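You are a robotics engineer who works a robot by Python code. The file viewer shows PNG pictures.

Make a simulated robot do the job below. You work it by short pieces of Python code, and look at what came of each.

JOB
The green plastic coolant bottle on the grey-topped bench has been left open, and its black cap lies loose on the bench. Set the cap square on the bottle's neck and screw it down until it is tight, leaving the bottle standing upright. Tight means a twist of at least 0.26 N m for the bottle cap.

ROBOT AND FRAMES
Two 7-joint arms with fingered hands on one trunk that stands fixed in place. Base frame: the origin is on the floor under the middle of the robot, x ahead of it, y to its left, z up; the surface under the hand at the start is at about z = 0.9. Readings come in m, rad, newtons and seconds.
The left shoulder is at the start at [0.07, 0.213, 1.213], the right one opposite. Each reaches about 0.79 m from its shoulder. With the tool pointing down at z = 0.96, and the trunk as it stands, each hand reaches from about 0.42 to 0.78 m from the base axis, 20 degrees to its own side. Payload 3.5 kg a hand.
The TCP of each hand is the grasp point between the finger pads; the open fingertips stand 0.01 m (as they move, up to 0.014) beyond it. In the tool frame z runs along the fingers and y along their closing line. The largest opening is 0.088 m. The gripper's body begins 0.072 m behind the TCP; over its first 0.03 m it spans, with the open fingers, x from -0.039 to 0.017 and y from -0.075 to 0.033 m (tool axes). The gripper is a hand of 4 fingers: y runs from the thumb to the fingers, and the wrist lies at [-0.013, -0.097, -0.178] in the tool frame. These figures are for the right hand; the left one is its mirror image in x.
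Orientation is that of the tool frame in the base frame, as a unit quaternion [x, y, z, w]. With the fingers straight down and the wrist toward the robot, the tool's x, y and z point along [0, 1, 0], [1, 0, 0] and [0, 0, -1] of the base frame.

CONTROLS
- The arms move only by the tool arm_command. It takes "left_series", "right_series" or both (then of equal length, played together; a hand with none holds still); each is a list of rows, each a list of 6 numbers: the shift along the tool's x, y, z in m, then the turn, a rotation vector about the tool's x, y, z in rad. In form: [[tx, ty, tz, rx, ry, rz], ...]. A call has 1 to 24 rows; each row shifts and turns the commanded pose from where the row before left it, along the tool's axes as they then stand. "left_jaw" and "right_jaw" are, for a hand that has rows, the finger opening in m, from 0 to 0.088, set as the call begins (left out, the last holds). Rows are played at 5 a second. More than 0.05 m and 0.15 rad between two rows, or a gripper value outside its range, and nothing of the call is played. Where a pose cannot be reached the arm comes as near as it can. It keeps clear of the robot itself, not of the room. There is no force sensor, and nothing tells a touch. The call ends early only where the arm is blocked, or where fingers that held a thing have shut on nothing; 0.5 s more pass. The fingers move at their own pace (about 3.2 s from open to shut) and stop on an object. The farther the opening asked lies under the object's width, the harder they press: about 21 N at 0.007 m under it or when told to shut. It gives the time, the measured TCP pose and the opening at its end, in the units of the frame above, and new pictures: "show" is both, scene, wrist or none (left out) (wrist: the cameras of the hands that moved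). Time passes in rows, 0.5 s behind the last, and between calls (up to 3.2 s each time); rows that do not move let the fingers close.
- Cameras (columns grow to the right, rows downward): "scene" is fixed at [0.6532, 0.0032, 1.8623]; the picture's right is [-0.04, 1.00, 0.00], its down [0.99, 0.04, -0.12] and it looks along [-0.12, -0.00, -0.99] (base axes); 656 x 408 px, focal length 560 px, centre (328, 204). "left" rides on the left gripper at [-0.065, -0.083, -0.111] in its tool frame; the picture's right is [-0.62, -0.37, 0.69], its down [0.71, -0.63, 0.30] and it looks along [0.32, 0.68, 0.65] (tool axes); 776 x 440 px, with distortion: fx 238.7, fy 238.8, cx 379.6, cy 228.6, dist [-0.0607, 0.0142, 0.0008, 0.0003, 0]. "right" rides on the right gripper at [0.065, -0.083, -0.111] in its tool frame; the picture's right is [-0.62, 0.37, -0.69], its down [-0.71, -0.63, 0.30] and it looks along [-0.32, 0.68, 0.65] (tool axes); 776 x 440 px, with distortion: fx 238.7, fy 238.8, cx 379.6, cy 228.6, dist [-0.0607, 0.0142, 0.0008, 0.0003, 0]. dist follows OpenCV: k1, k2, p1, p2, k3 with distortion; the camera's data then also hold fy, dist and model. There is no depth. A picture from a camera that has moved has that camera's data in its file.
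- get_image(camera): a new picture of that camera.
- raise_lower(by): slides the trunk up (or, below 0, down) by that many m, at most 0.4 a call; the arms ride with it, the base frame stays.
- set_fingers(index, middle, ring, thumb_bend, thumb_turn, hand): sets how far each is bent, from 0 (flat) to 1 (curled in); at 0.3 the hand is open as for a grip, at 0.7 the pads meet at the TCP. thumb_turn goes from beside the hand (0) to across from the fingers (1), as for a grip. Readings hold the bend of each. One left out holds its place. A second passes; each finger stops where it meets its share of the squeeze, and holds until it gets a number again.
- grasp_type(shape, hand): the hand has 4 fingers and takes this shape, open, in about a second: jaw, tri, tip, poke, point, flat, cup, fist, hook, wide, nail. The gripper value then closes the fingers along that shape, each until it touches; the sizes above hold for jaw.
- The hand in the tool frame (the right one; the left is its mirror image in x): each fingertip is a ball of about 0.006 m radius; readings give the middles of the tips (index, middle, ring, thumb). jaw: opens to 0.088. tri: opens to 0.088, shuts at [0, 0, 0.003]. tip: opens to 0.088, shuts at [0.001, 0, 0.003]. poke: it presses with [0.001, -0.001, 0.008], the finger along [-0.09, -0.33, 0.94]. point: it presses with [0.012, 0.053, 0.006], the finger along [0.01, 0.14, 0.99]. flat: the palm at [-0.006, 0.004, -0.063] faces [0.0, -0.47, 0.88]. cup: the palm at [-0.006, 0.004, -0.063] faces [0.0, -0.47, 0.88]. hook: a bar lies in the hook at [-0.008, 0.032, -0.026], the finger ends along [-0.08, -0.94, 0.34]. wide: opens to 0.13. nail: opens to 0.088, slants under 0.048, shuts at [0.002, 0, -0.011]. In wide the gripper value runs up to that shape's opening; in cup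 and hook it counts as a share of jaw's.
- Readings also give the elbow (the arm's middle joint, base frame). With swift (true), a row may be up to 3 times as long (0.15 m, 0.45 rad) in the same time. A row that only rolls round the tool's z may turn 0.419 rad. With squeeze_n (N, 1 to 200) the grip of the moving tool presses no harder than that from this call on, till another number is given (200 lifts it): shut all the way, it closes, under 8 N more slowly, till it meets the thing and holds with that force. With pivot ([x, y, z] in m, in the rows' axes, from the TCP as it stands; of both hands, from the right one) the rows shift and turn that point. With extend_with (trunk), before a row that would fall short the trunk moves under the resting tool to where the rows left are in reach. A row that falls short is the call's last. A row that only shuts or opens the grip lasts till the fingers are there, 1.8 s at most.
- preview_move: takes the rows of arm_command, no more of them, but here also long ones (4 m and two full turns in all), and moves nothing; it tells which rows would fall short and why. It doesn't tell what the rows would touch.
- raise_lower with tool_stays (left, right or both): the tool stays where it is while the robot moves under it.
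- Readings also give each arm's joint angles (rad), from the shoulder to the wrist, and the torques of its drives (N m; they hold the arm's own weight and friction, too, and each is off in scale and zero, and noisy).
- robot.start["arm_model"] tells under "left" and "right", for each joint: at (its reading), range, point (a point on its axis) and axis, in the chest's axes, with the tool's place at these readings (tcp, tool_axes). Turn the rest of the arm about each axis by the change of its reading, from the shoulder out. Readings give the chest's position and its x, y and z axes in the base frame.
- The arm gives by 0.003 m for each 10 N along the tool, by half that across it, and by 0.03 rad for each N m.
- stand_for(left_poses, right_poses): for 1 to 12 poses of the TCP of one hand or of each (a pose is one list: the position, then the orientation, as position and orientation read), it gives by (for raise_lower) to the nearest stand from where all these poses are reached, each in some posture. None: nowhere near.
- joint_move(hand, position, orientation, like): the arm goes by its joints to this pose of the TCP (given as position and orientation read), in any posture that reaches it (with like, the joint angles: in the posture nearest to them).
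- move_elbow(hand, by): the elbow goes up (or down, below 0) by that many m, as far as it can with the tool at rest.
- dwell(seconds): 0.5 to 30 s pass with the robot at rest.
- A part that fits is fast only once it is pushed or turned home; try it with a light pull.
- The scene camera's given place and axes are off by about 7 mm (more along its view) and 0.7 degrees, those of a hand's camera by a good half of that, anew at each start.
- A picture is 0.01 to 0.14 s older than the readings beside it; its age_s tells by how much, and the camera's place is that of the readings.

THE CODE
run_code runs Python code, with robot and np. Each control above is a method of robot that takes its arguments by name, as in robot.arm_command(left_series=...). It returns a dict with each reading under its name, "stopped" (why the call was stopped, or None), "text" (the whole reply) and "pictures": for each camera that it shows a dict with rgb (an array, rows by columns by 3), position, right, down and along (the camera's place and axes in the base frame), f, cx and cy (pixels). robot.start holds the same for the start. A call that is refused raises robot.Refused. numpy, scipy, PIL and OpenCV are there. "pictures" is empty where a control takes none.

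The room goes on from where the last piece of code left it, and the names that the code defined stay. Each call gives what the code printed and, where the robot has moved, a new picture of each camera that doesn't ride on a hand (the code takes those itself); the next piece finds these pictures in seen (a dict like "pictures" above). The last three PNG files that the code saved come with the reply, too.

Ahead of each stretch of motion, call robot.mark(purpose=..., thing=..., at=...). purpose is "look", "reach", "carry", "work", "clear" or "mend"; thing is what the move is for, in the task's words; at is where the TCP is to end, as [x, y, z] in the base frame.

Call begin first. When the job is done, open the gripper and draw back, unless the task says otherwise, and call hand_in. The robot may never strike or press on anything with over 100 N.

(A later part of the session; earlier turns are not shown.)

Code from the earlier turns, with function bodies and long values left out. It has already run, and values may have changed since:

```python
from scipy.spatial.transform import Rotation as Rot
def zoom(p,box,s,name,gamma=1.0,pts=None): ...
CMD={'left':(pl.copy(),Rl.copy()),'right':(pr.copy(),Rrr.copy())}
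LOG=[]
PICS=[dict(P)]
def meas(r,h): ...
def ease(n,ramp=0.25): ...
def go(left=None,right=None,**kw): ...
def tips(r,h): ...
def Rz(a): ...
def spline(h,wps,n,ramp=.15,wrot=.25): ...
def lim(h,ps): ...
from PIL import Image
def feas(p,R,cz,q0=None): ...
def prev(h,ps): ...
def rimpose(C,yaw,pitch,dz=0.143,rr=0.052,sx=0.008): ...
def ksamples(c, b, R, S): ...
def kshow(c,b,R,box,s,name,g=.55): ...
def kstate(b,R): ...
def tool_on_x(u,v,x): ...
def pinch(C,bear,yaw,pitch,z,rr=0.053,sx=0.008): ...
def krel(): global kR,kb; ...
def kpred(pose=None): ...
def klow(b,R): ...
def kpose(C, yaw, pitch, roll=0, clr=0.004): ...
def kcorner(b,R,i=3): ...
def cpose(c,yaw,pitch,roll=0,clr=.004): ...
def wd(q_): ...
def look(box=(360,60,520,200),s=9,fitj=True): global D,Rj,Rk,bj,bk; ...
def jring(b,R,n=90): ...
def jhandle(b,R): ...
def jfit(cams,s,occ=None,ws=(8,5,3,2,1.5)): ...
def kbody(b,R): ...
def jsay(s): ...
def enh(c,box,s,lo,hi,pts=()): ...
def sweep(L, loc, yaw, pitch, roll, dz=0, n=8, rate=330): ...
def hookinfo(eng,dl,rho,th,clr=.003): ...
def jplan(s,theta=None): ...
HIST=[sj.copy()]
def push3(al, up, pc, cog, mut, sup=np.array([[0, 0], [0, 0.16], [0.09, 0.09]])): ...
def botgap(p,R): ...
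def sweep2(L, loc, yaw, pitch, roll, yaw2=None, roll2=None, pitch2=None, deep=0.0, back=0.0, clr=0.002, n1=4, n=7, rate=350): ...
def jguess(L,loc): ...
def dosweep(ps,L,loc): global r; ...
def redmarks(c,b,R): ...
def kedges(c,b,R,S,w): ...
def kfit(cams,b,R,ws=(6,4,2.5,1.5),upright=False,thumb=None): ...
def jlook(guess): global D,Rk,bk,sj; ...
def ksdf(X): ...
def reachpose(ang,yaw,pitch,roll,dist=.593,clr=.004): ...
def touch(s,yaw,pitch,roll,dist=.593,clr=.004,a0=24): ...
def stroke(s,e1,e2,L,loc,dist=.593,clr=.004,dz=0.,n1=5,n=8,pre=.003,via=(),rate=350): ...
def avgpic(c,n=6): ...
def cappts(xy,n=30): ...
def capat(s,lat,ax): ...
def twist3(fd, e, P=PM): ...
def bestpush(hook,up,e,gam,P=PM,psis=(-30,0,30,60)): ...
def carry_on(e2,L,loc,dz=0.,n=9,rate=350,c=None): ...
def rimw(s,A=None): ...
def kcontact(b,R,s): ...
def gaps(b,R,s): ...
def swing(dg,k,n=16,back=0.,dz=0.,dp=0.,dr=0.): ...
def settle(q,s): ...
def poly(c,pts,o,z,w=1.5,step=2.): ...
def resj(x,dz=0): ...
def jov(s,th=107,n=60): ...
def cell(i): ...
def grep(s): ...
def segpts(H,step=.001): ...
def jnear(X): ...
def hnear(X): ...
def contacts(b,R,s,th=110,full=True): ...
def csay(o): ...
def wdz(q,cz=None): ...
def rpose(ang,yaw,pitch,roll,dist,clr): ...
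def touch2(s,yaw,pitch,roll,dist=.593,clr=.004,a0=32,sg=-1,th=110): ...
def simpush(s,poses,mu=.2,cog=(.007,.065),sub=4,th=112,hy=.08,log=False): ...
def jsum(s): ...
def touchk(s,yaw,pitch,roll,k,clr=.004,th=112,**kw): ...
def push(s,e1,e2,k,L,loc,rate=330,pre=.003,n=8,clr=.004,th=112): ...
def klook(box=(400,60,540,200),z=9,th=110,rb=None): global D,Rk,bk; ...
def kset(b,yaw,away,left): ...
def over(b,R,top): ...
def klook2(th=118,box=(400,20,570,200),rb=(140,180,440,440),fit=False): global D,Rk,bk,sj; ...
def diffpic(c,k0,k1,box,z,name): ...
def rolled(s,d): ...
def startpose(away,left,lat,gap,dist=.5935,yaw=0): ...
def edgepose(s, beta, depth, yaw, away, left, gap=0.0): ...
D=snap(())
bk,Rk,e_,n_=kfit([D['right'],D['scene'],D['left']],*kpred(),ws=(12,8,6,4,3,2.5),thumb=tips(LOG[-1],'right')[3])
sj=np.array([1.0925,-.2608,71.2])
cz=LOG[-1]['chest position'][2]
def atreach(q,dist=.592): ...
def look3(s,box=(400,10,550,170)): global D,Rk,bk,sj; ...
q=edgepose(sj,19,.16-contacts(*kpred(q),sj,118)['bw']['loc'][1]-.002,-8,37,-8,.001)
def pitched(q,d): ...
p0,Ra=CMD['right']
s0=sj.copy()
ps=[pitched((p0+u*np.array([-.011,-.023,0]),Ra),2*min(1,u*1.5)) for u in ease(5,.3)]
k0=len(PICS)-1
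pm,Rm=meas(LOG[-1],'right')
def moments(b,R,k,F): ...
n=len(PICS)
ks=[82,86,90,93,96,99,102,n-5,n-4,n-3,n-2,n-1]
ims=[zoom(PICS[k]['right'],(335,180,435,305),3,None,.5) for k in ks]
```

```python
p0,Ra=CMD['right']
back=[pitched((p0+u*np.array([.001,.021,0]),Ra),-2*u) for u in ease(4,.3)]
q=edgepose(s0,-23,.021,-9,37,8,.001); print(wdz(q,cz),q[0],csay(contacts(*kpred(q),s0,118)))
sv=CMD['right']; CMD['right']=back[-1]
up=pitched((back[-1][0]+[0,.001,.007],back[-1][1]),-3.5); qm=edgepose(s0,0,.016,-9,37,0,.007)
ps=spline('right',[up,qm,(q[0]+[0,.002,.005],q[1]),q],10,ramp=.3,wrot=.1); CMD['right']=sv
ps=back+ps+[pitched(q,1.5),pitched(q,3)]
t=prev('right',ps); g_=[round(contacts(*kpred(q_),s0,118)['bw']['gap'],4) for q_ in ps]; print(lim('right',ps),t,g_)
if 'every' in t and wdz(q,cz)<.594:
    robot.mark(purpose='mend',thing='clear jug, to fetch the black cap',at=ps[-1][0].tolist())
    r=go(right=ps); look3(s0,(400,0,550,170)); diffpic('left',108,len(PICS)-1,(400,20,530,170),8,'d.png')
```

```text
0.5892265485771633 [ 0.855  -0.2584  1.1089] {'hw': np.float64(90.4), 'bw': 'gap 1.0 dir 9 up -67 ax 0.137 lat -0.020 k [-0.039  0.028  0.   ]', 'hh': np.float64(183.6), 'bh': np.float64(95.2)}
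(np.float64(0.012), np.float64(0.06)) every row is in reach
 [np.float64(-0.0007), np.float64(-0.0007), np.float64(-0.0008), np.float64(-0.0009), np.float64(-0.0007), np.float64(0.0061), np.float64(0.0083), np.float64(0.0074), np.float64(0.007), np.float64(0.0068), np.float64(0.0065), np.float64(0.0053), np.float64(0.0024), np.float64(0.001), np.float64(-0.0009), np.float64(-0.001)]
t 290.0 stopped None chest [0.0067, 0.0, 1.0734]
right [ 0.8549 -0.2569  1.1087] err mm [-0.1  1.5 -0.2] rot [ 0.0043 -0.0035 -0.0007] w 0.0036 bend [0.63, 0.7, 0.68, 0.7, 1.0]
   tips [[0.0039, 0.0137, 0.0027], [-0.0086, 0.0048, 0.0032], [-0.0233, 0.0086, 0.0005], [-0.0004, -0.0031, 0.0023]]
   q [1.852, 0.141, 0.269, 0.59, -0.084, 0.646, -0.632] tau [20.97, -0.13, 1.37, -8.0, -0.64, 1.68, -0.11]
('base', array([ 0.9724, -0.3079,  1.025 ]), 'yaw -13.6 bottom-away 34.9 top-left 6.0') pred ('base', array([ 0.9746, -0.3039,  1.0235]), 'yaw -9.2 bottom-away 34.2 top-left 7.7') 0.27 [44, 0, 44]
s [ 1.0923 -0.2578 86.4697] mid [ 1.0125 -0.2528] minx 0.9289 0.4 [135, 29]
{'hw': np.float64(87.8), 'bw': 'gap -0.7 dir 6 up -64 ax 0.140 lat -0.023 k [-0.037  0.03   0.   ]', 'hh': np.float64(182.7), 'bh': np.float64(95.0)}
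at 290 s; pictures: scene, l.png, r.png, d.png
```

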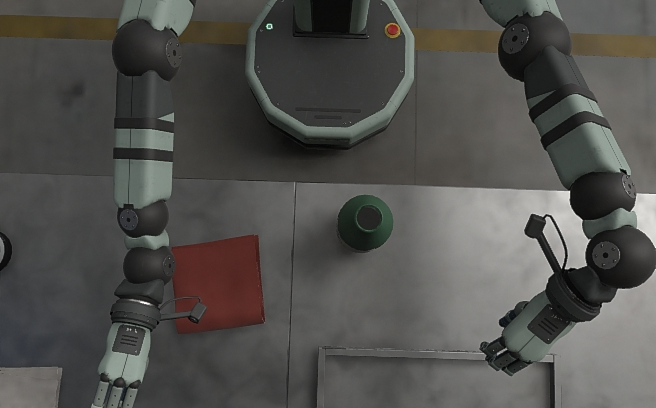

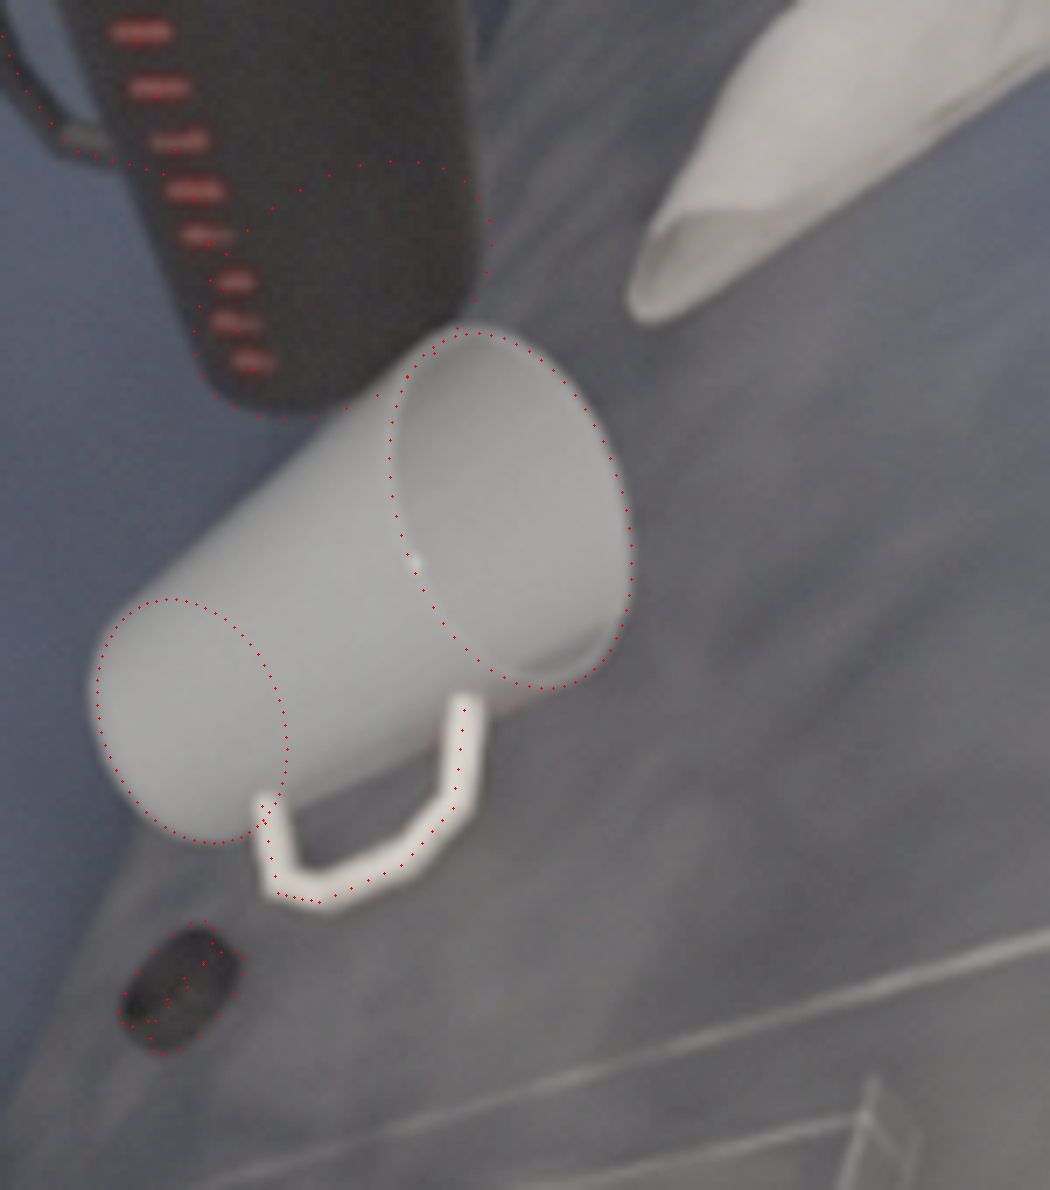

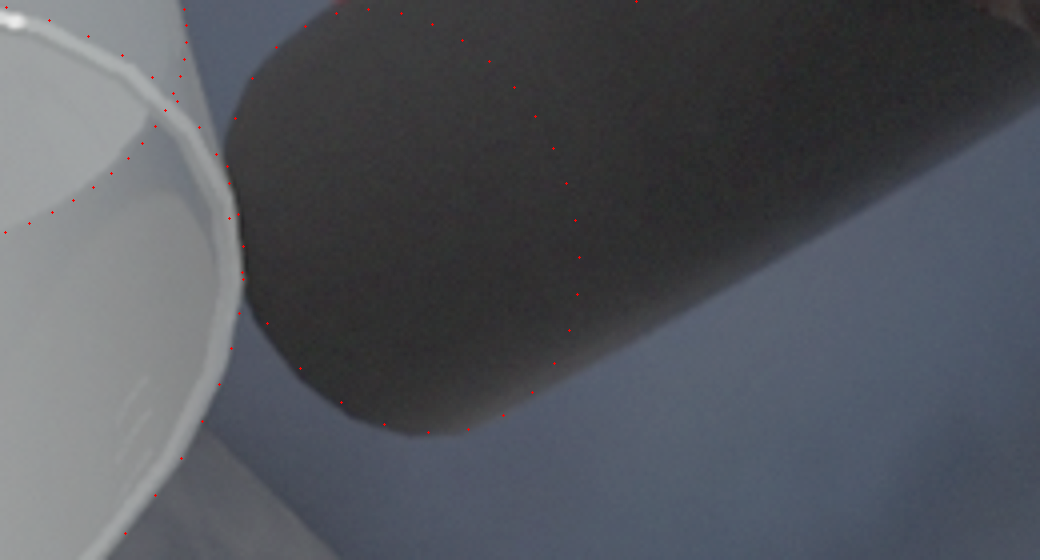

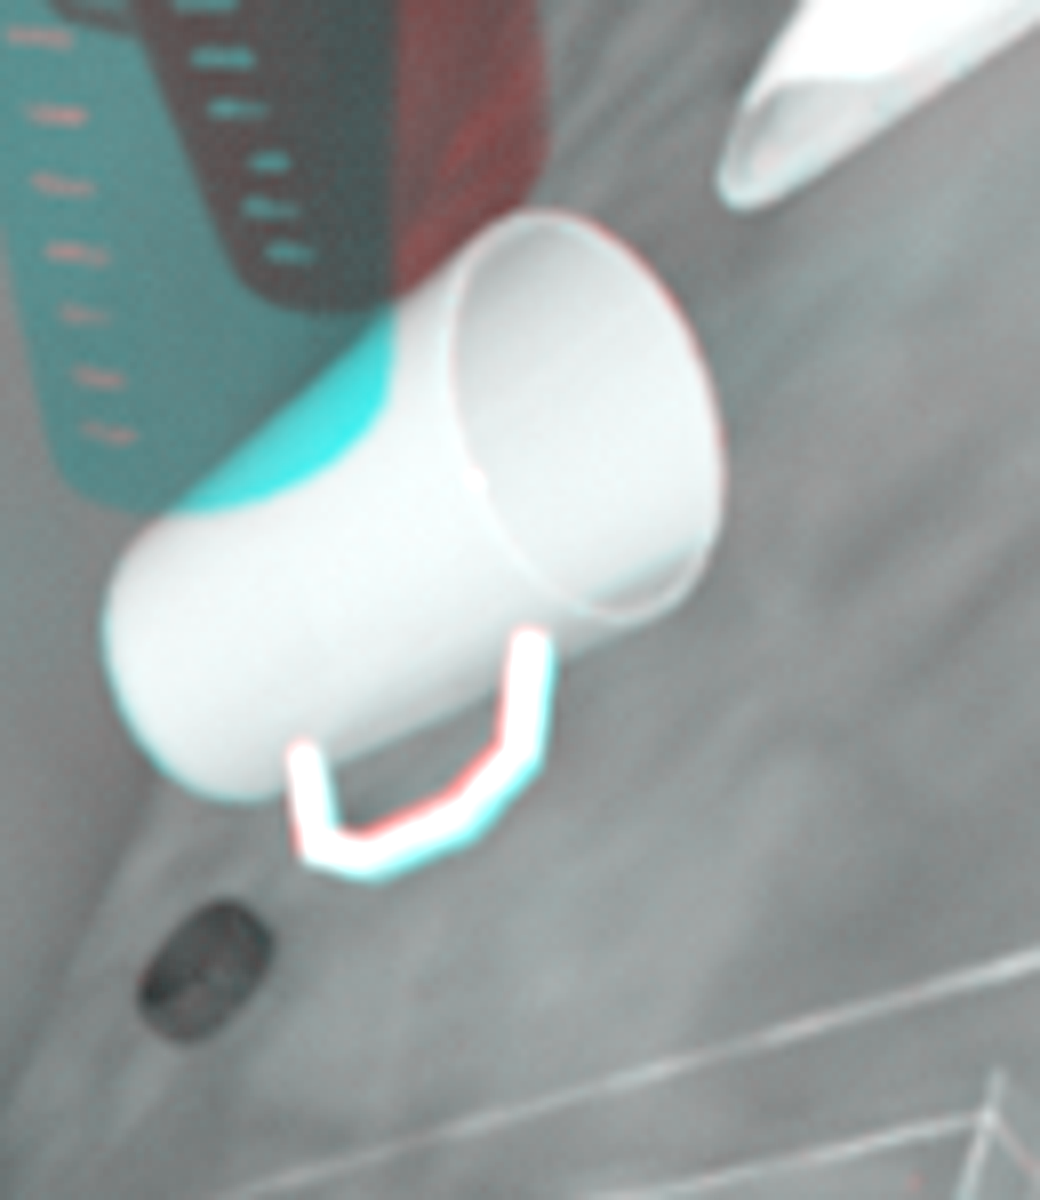

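```python
p0,Ra=CMD['right']; s0=sj.copy()
ps=[pitched((p0+u*np.array([-.008,.025,0]),Ra),.5*u) for u in ease(5,.3)]
robot.mark(purpose='mend',thing='clear jug, to fetch the black cap',at=ps[-1][0].tolist())
k0=len(PICS)-1; r=go(right=ps); look3(sj+[-.002,0,-5],(400,0,550,170)); diffpic('left',k0,len(PICS)-1,(400,20,530,170),8,'d.png')
```

```text
t 291.3 stopped None chest [0.0066, 0.0003, 1.0734]
right [ 0.8463 -0.231   1.1099] err mm [-0.7  2.4  1. ] rot [-0.0021 -0.0016 -0.0031] w 0.0036 bend [0.63, 0.7, 0.69, 0.7, 1.0]
   tips [[0.0039, 0.0137, 0.0027], [-0.0086, 0.0048, 0.0032], [-0.0231, 0.0079, -0.0005], [-0.0004, -0.0031, 0.0023]]
   q [1.918, 0.119, 0.297, 0.719, -0.031, 0.71, -0.646] tau [20.13, -0.11, 2.22, -7.3, -0.64, 1.46, -0.05]
('base', array([ 0.9644, -0.289 ,  1.0283]), 'yaw -14.6 bottom-away 35.9 top-left 7.1') pred ('base', array([ 0.965 , -0.2787,  1.0237]), 'yaw -9.1 bottom-away 33.6 top-left 8.2') 0.32 [46, 0, 42]
s [ 1.0889 -0.2577 81.059 ] mid [ 1.0099 -0.2453] minx 0.9223 0.31 [135, 41]
{'hw': np.float64(87.7), 'bw': 'gap -0.9 dir 3 up -68 ax 0.144 lat -0.020 k [-0.039  0.028  0.   ]', 'hh': np.float64(180.2), 'bh': np.float64(93.1)}
at 291 s; pictures: scene, l.png, r.png, d.png
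```

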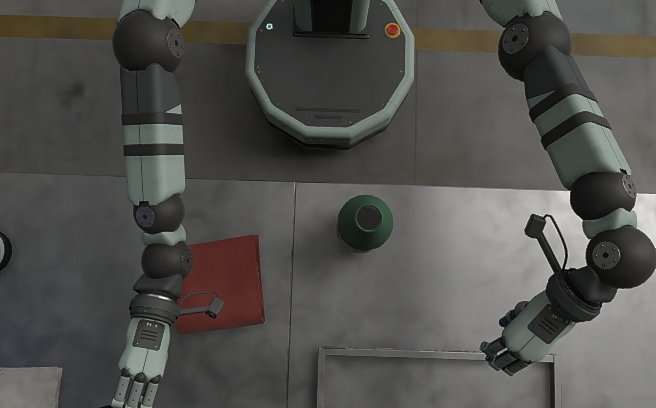

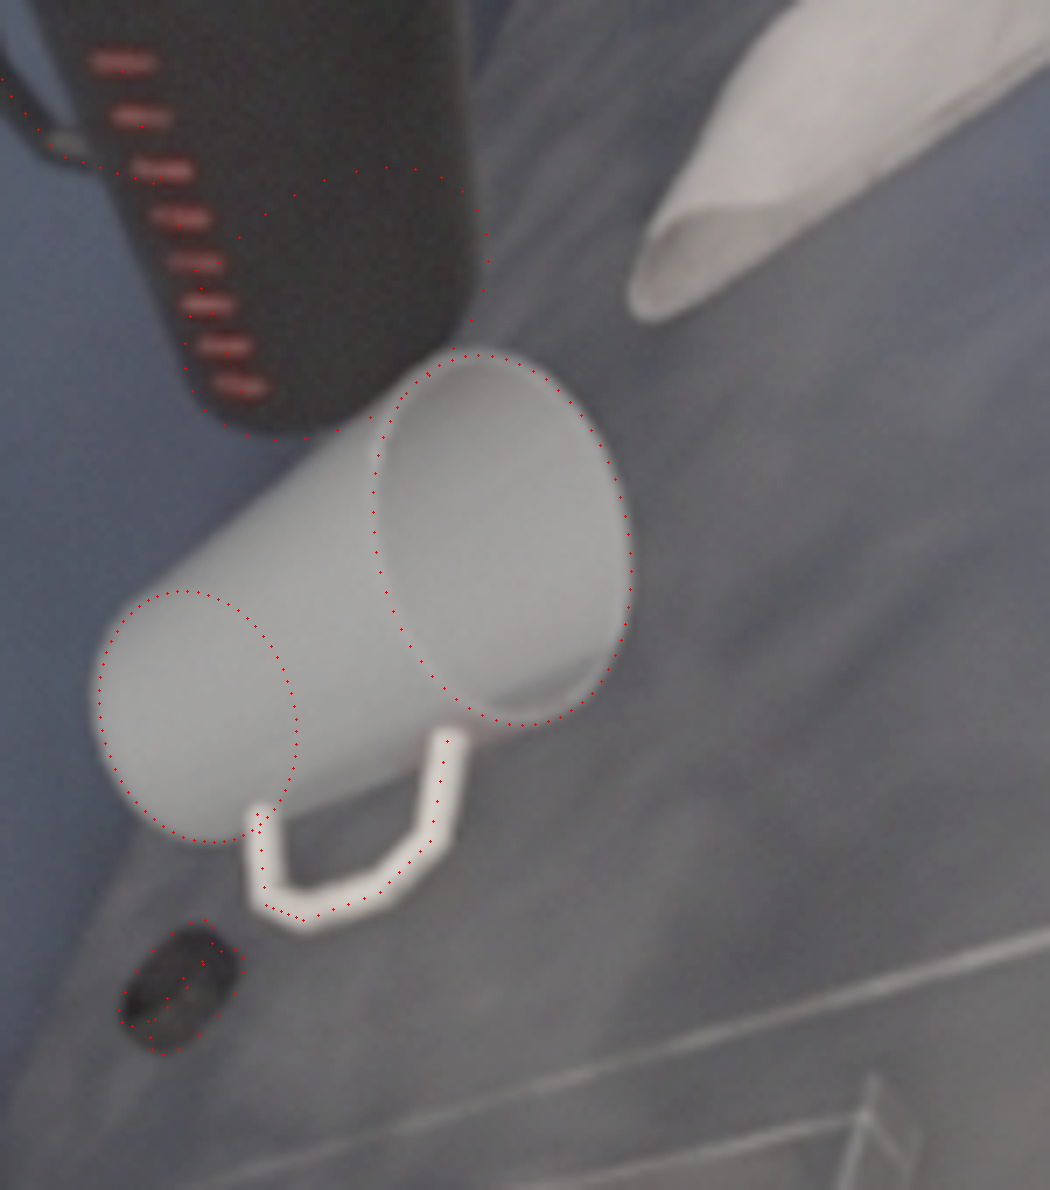

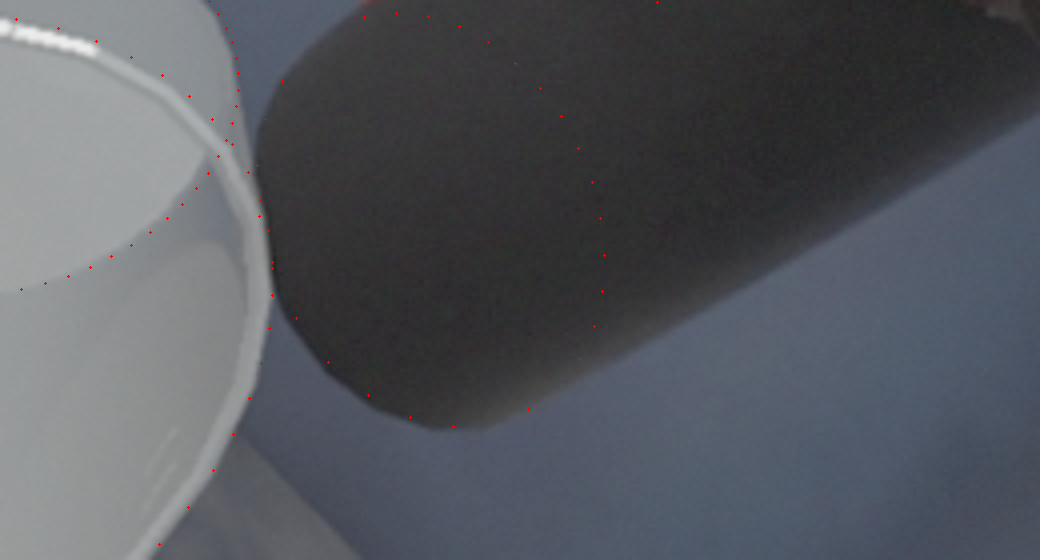

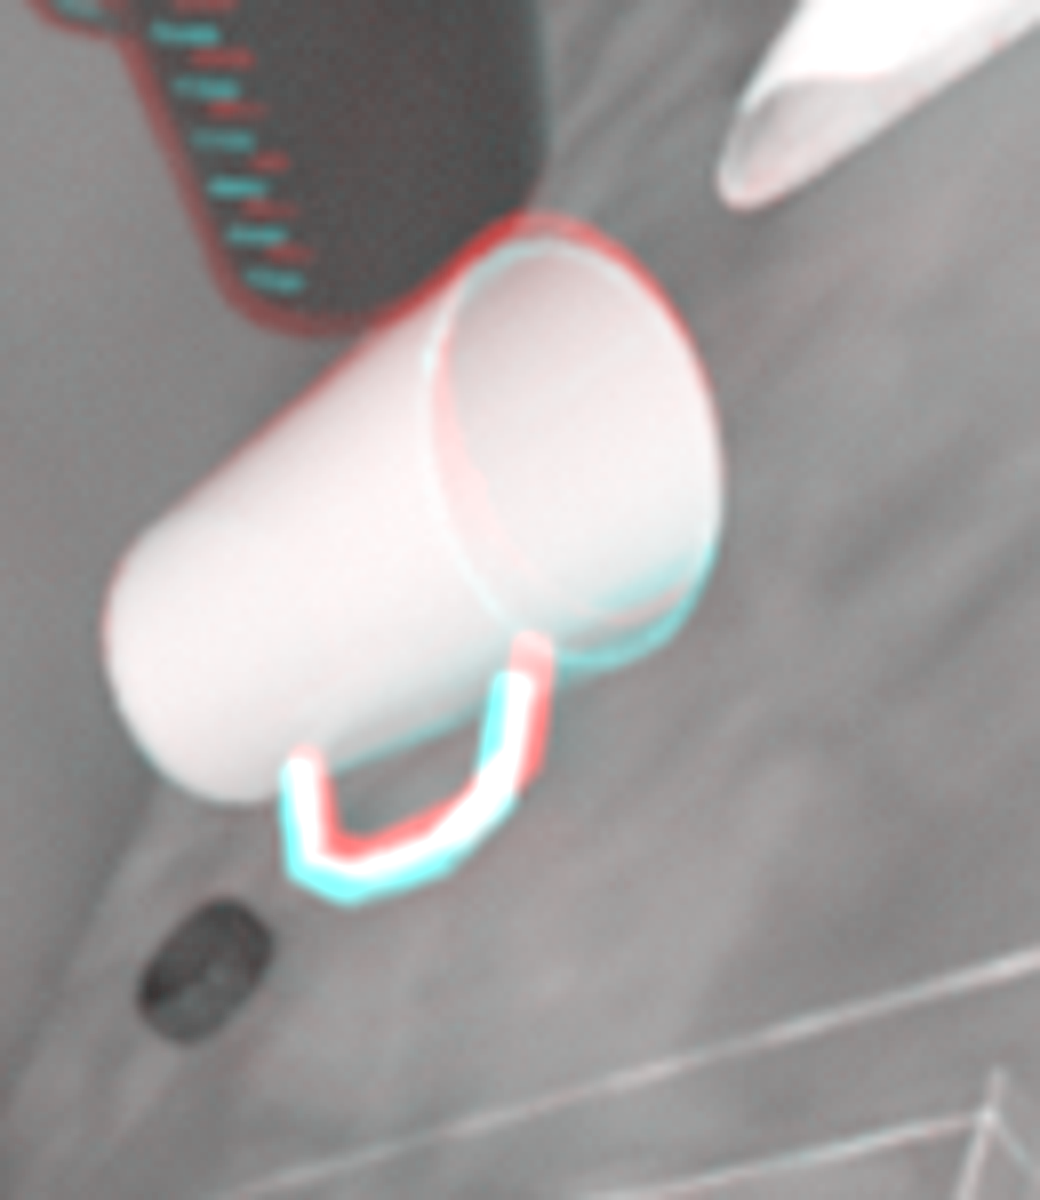

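```python
HIST.append(sj.copy())
def swingright(s,g1,unp,yaw=-8):
    p0,Ra=CMD['right']; up=pitched((p0+[0,-.002,.005],Ra),-unp)
    w1=edgepose(s,5,.010,yaw,36,1,.008); w2=edgepose(s,30,.014,yaw,36,-1,.007); w3=edgepose(s,47,.018,yaw,36,-2,.004)
    ps=spline('right',[up,w1,w2,w3],11,ramp=.25,wrot=.1)
    for u in ease(8,.25): ps.append(edgepose(np.r_[s[:2],s[2]-1.8+(g1-s[2]+1.8)*u],47,.018,yaw-2*u,36,-2))
    return ps
s0=np.array([1.0905,-.2577,81.2]); ps=swingright(s0,97,3.5)
t=prev('right',ps); g_=[round(contacts(*kpred(q_),s0,118)['bw']['gap'],4) for q_ in ps[:12]]; print(lim('right',ps),t,g_,max(wdz(q_,cz) for q_ in ps))
if 'every' in t and max(wdz(q_,cz) for q_ in ps)<.594:
    robot.mark(purpose='mend',thing='clear jug, to fetch the black cap',at=ps[-1][0].tolist())
    r=go(right=ps); look3(np.r_[s0[:2],97],(400,0,550,170))
```

```text
(np.float64(0.018), np.float64(0.056)) every row is in reach
 [np.float64(-0.001), np.float64(0.0052), np.float64(0.0067), np.float64(0.0075), np.float64(0.0082), np.float64(0.0076), np.float64(0.007), np.float64(0.007), np.float64(0.0055), np.float64(0.0043), np.float64(0.004), np.float64(0.0019)] 0.5945542928946242
at 291 s; pictures: scene
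```

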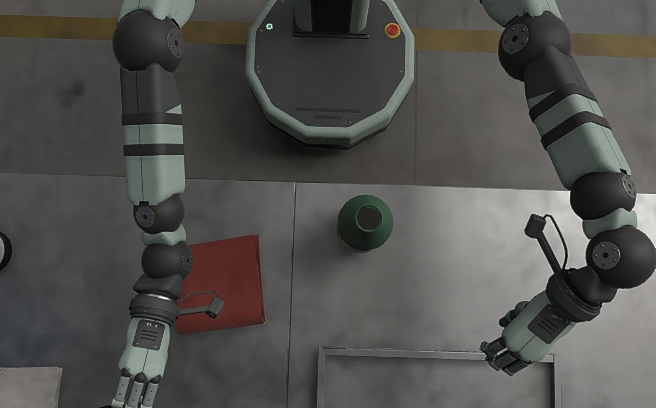

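```python
ps=[(p+[-.002*min(1,i/3),0,0],R) for i,(p,R) in enumerate(ps)]
robot.mark(purpose='mend',thing='clear jug, to fetch the black cap',at=ps[-1][0].tolist())
r=go(right=ps); look3(np.r_[s0[:2],97],(400,0,550,170))
```

```text
t 295.4 stopped None chest [0.0067, 0.0005, 1.0736]
right [ 0.8373 -0.1659  1.0845] err mm [-0.3  2.9 -0.7] rot [0.0029 0.0009 0.0017] w 0.0039 bend [0.63, 0.7, 0.7, 0.7, 1.0]
   tips [[0.0044, 0.0149, 0.0028], [-0.0086, 0.0048, 0.0032], [-0.0231, 0.0079, -0.0005], [-0.0004, -0.0031, 0.0023]]
   q [1.861, 0.075, 0.415, 0.771, -0.077, 0.859, -0.63] tau [20.65, 1.43, 2.19, -7.61, -0.84, 1.6, -0.02]
('base', array([ 0.9614, -0.2018,  1.0014]), 'yaw -16.3 bottom-away 36.1 top-left -3.0') pred ('base', array([ 0.9641, -0.1908,  1.0002]), 'yaw -10.0 bottom-away 35.9 top-left -2.2') 0.43 [44, 2, 66]
s [  1.0836  -0.2544 101.6279] mid [ 1.0053 -0.2705] minx 0.9159 0.45 [104, 31]
{'hw': np.float64(71.9), 'bw': 'gap 1.8 dir -6 up -44 ax 0.138 lat 0.037 k [-0.012 -0.046  0.   ]', 'hh': np.float64(132.1), 'bh': np.float64(47.8)}
at 296 s; pictures: scene, l.png, r.png
```

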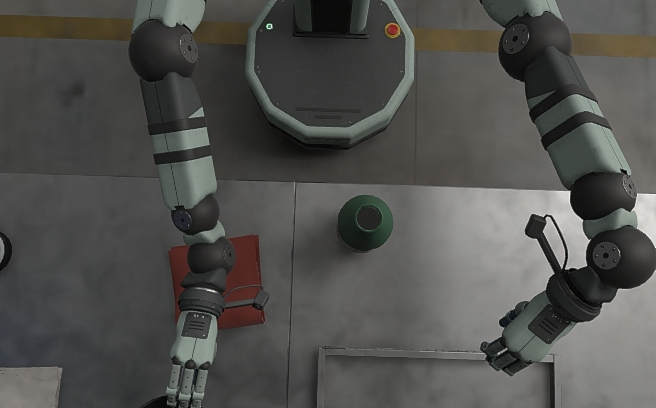

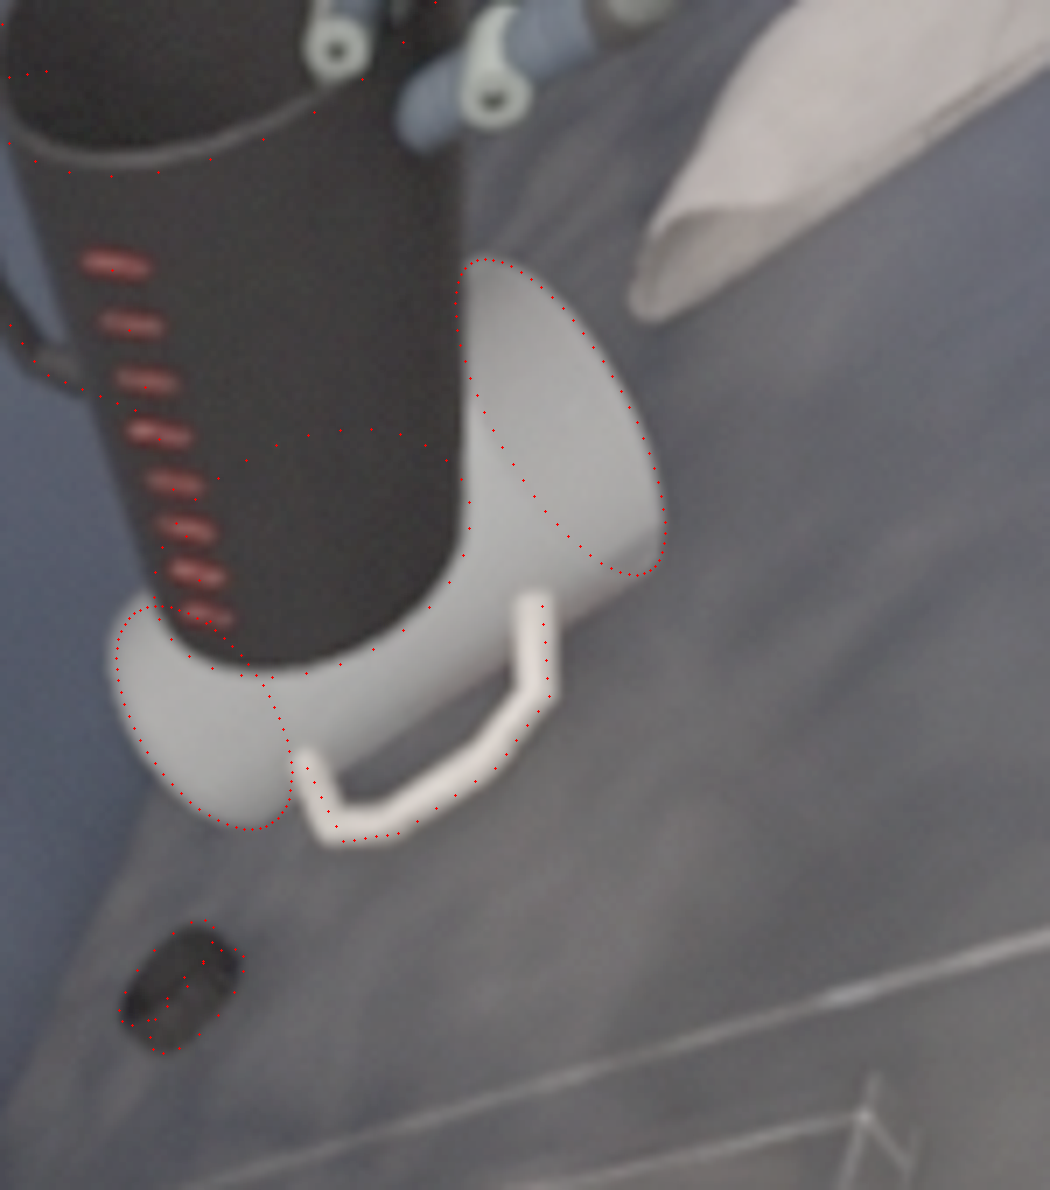

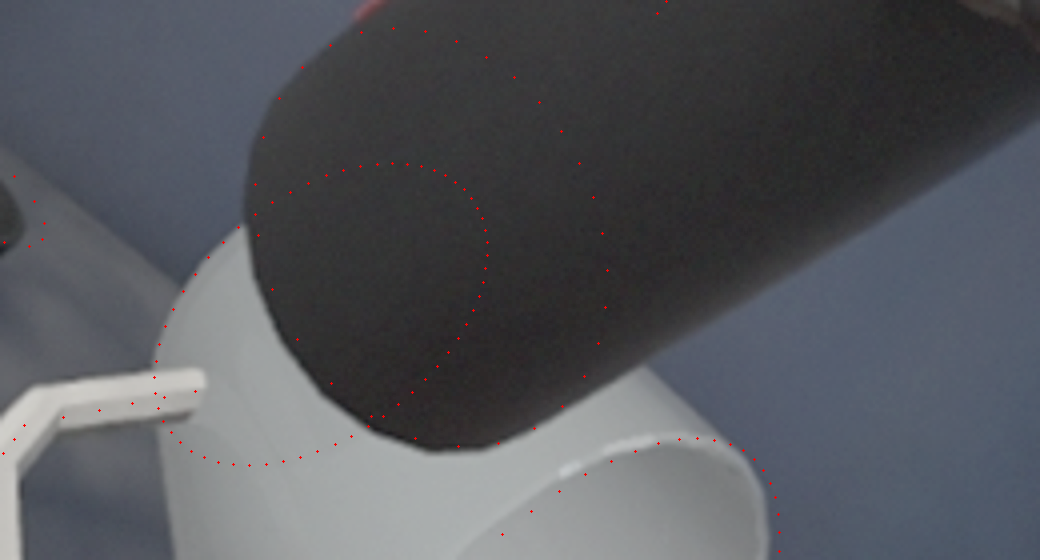

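```python
HIST.append(sj.copy()); krel(); s0=np.array([1.0855,-.2555,101.])
def toright(s,beta=-18,press=5.5,yaw=-14,left=9):
    d=.024
    while wdz(edgepose(s,beta,d,yaw,37,left,.001),cz)>.592: d-=.001
    q=edgepose(s,beta,d,yaw,37,left,.001); print('depth',d); p0,Ra=CMD['right']
    ps=spline('right',[(p0+[0,.002,.008],Ra),edgepose(s,25,d,yaw,37,1,.007),edgepose(s,3,d-.002,yaw,37,5,.007),edgepose(s,beta,d-.001,yaw,37,left,.005),q],12,ramp=.25,wrot=.1)
    return ps+[pitched(q,press*u) for u in (.35,.7,1)]
ps=toright(s0)
t=prev('right',ps); g_=[round(contacts(*kpred(q_),s0,118)['bw']['gap'],4) for q_ in ps[:12]]; print(lim('right',ps),t,g_,max(wdz(q_,cz) for q_ in ps))
if 'every' in t:
    robot.mark(purpose='mend',thing='clear jug, to fetch the black cap',at=ps[-1][0].tolist())
    k0=len(PICS)-1; r=go(right=ps); look3(s0,(400,0,550,170)); diffpic('left',k0,len(PICS)-1,(400,20,530,170),8,'d.png')
```

```text
depth 0.015999999999999993
(np.float64(0.017), np.float64(0.038)) every row is in reach
 [np.float64(0.0024), np.float64(0.0076), np.float64(0.0096), np.float64(0.0079), np.float64(0.0067), np.float64(0.0067), np.float64(0.007), np.float64(0.0069), np.float64(0.0065), np.float64(0.0063), np.float64(0.0036), np.float64(0.001)] 0.5924291937490562
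t 299.7 stopped None chest [0.0065, 0.0001, 1.0736]
right [ 0.8565 -0.2632  1.112 ] err mm [-1.2  3.2  0.1] rot [ 0.0029 -0.0056 -0.001 ] w 0.004 bend [0.63, 0.71, 0.71, 0.7, 1.0]
   tips [[0.0058, 0.0138, 0.0033], [-0.0079, 0.0051, 0.0025], [-0.0231, 0.0062, -0.0019], [0.0001, -0.0032, 0.0015]]
   q [1.866, 0.15, 0.269, 0.565, -0.072, 0.545, -0.648] tau [20.05, -0.32, 1.83, -7.34, -0.62, 1.33, -0.02]
('base', array([ 0.9725, -0.3268,  1.0318]), 'yaw -18.1 bottom-away 36.9 top-left 6.9') pred ('base', array([ 0.9672, -0.322 ,  1.0232]), 'yaw -13.8 bottom-away 31.9 top-left 9.4') 0.26 [39, 0, 32]
s [  1.0854  -0.2557 100.6594] mid [ 1.0068 -0.2705] minx 0.9181 0.4 [134, 46]
{'hw': np.float64(92.5), 'bw': 'gap -0.9 dir -22 up 68 ax 0.148 lat -0.019 k [-0.045  0.015  0.   ]', 'hh': np.float64(184.9), 'bh': np.float64(91.7)}
at 300 s; pictures: scene, l.png, r.png, d.png
```

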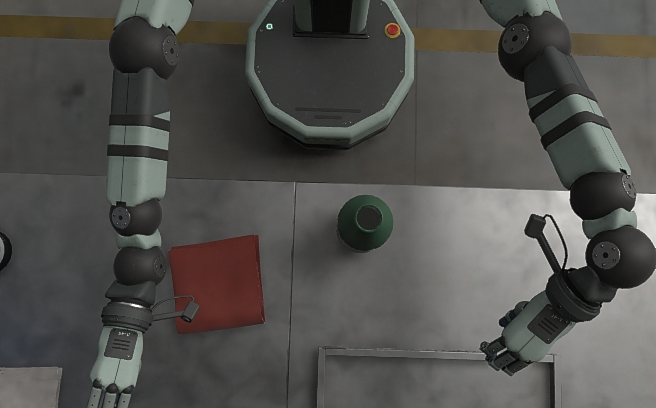

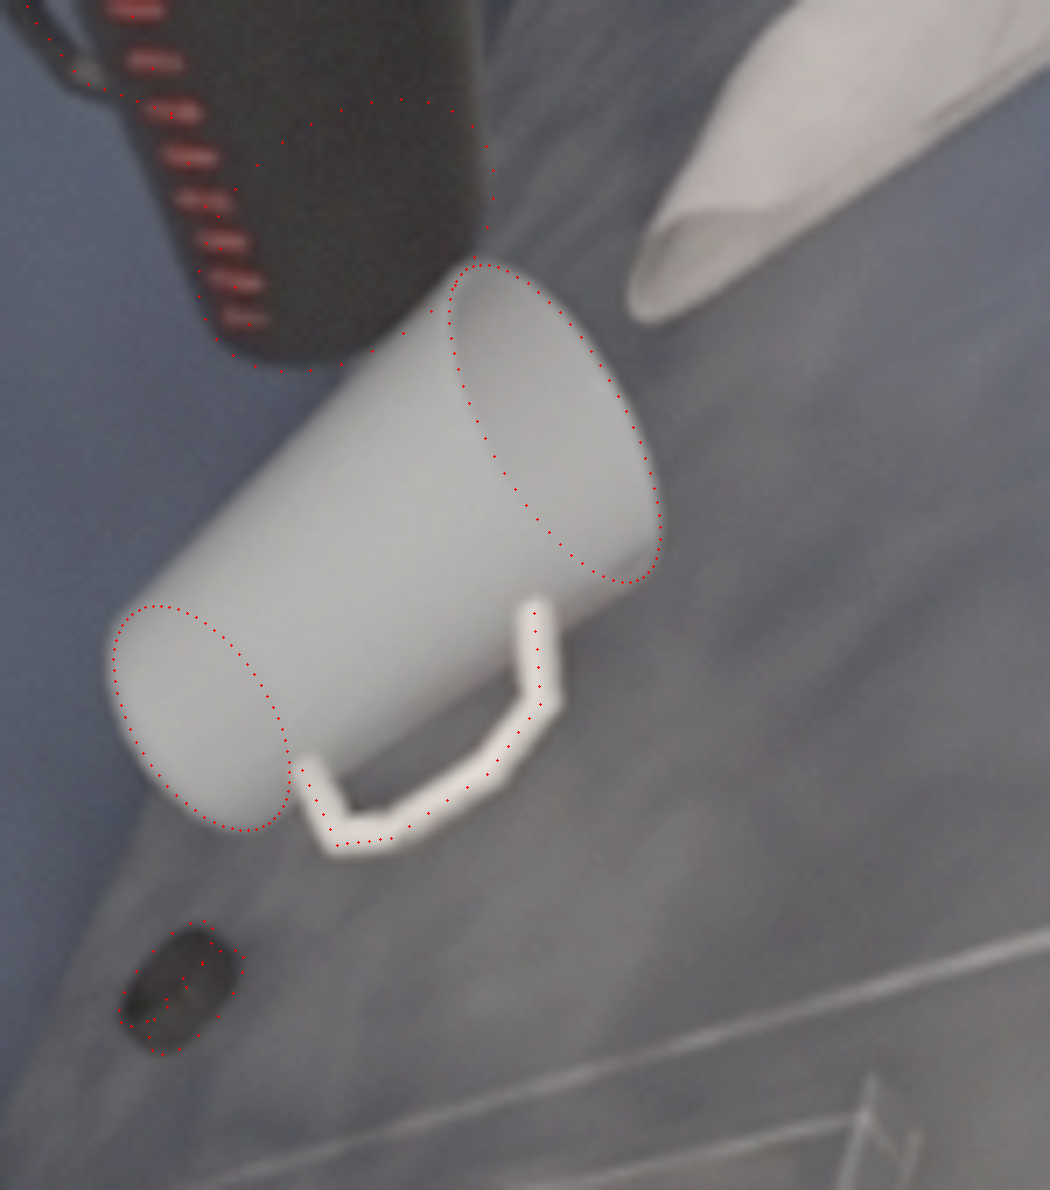

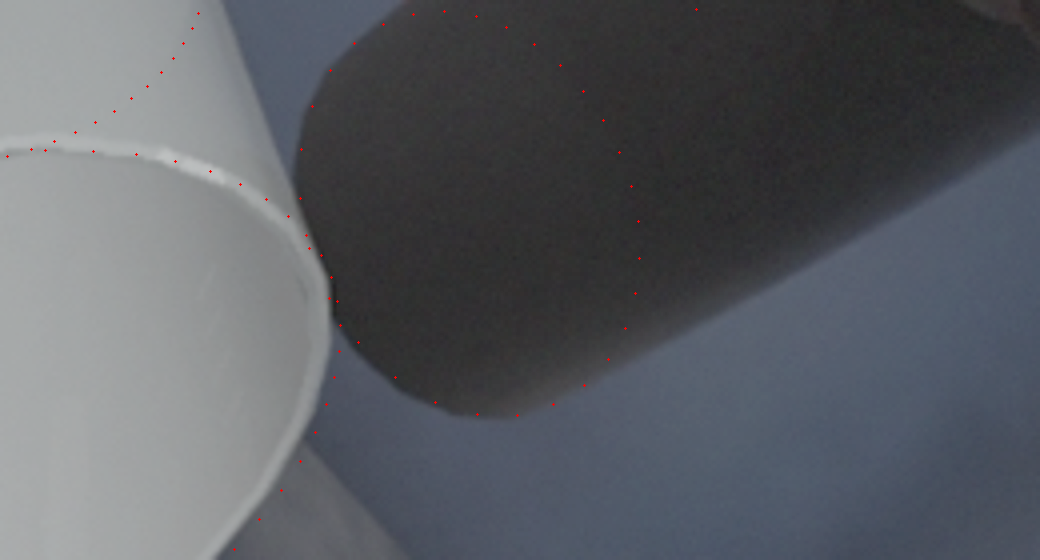

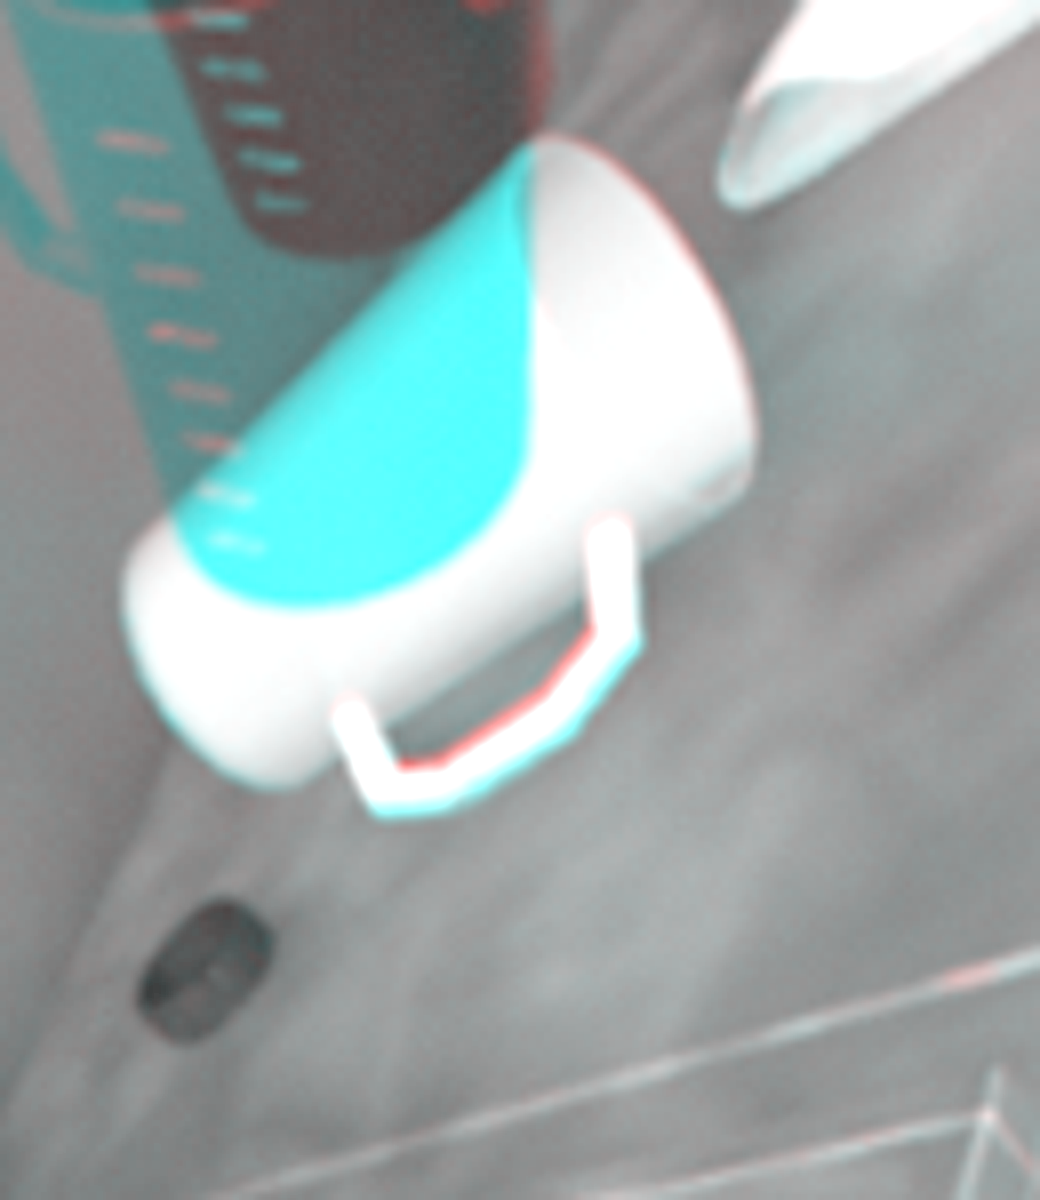

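```python
def dragleft(L,ratio,dp):
    global r
    p0,Ra=CMD['right']; s=sj.copy(); dg=-np.degrees(L/.15); G=Rz(s[2]+dg/2); v=G@[L,ratio*L,0]
    ps=[pitched((p0+u*v,Ra),dp*u) for u in ease(max(4,int(L/.005)),.3)]
    robot.mark(purpose='mend',thing='clear jug, to fetch the black cap',at=ps[-1][0].tolist())
    k0=len(PICS)-1; r=go(right=ps); look3(s+np.r_[(G@[0,ratio*L*.6,0])[:2],dg*.85],(400,0,550,170)); diffpic('left',k0,len(PICS)-1,(400,20,530,170),8,'d.png'); HIST.append(sj.copy())
dragleft(.026,.26,1.)
```

```text
t 301.5 stopped None chest [0.0064, 0.0002, 1.0736]
right [ 0.8476 -0.2382  1.1114] err mm [-0.8  3.  -0.5] rot [ 0.0038 -0.0001 -0.0037] w 0.004 bend [0.63, 0.71, 0.71, 0.7, 1.0]
   tips [[0.0058, 0.0138, 0.0033], [-0.0079, 0.0051, 0.0025], [-0.0231, 0.0062, -0.0019], [0.0001, -0.0028, 0.002]]
   q [1.951, 0.131, 0.298, 0.728, -0.009, 0.611, -0.654] tau [19.34, -0.48, 2.43, -6.65, -0.6, 1.23, 0.02]
('base', array([ 0.9601, -0.3073,  1.0314]), 'yaw -20.1 bottom-away 36.6 top-left 7.7') pred ('base', array([ 0.9561, -0.2969,  1.0199]), 'yaw -13.9 bottom-away 30.6 top-left 9.5') 0.31 [42, 0, 33]
s [ 1.0785 -0.2565 91.4661] mid [ 0.9986 -0.2585] minx 0.9163 0.41 [134, 50]
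{'hw': np.float64(91.2), 'bw': 'gap -1.0 dir -13 up 68 ax 0.145 lat -0.019 k [-0.045  0.017  0.   ]', 'hh': np.float64(183.5), 'bh': np.float64(91.5)}
at 302 s; pictures: scene, l.png, r.png, d.png
```

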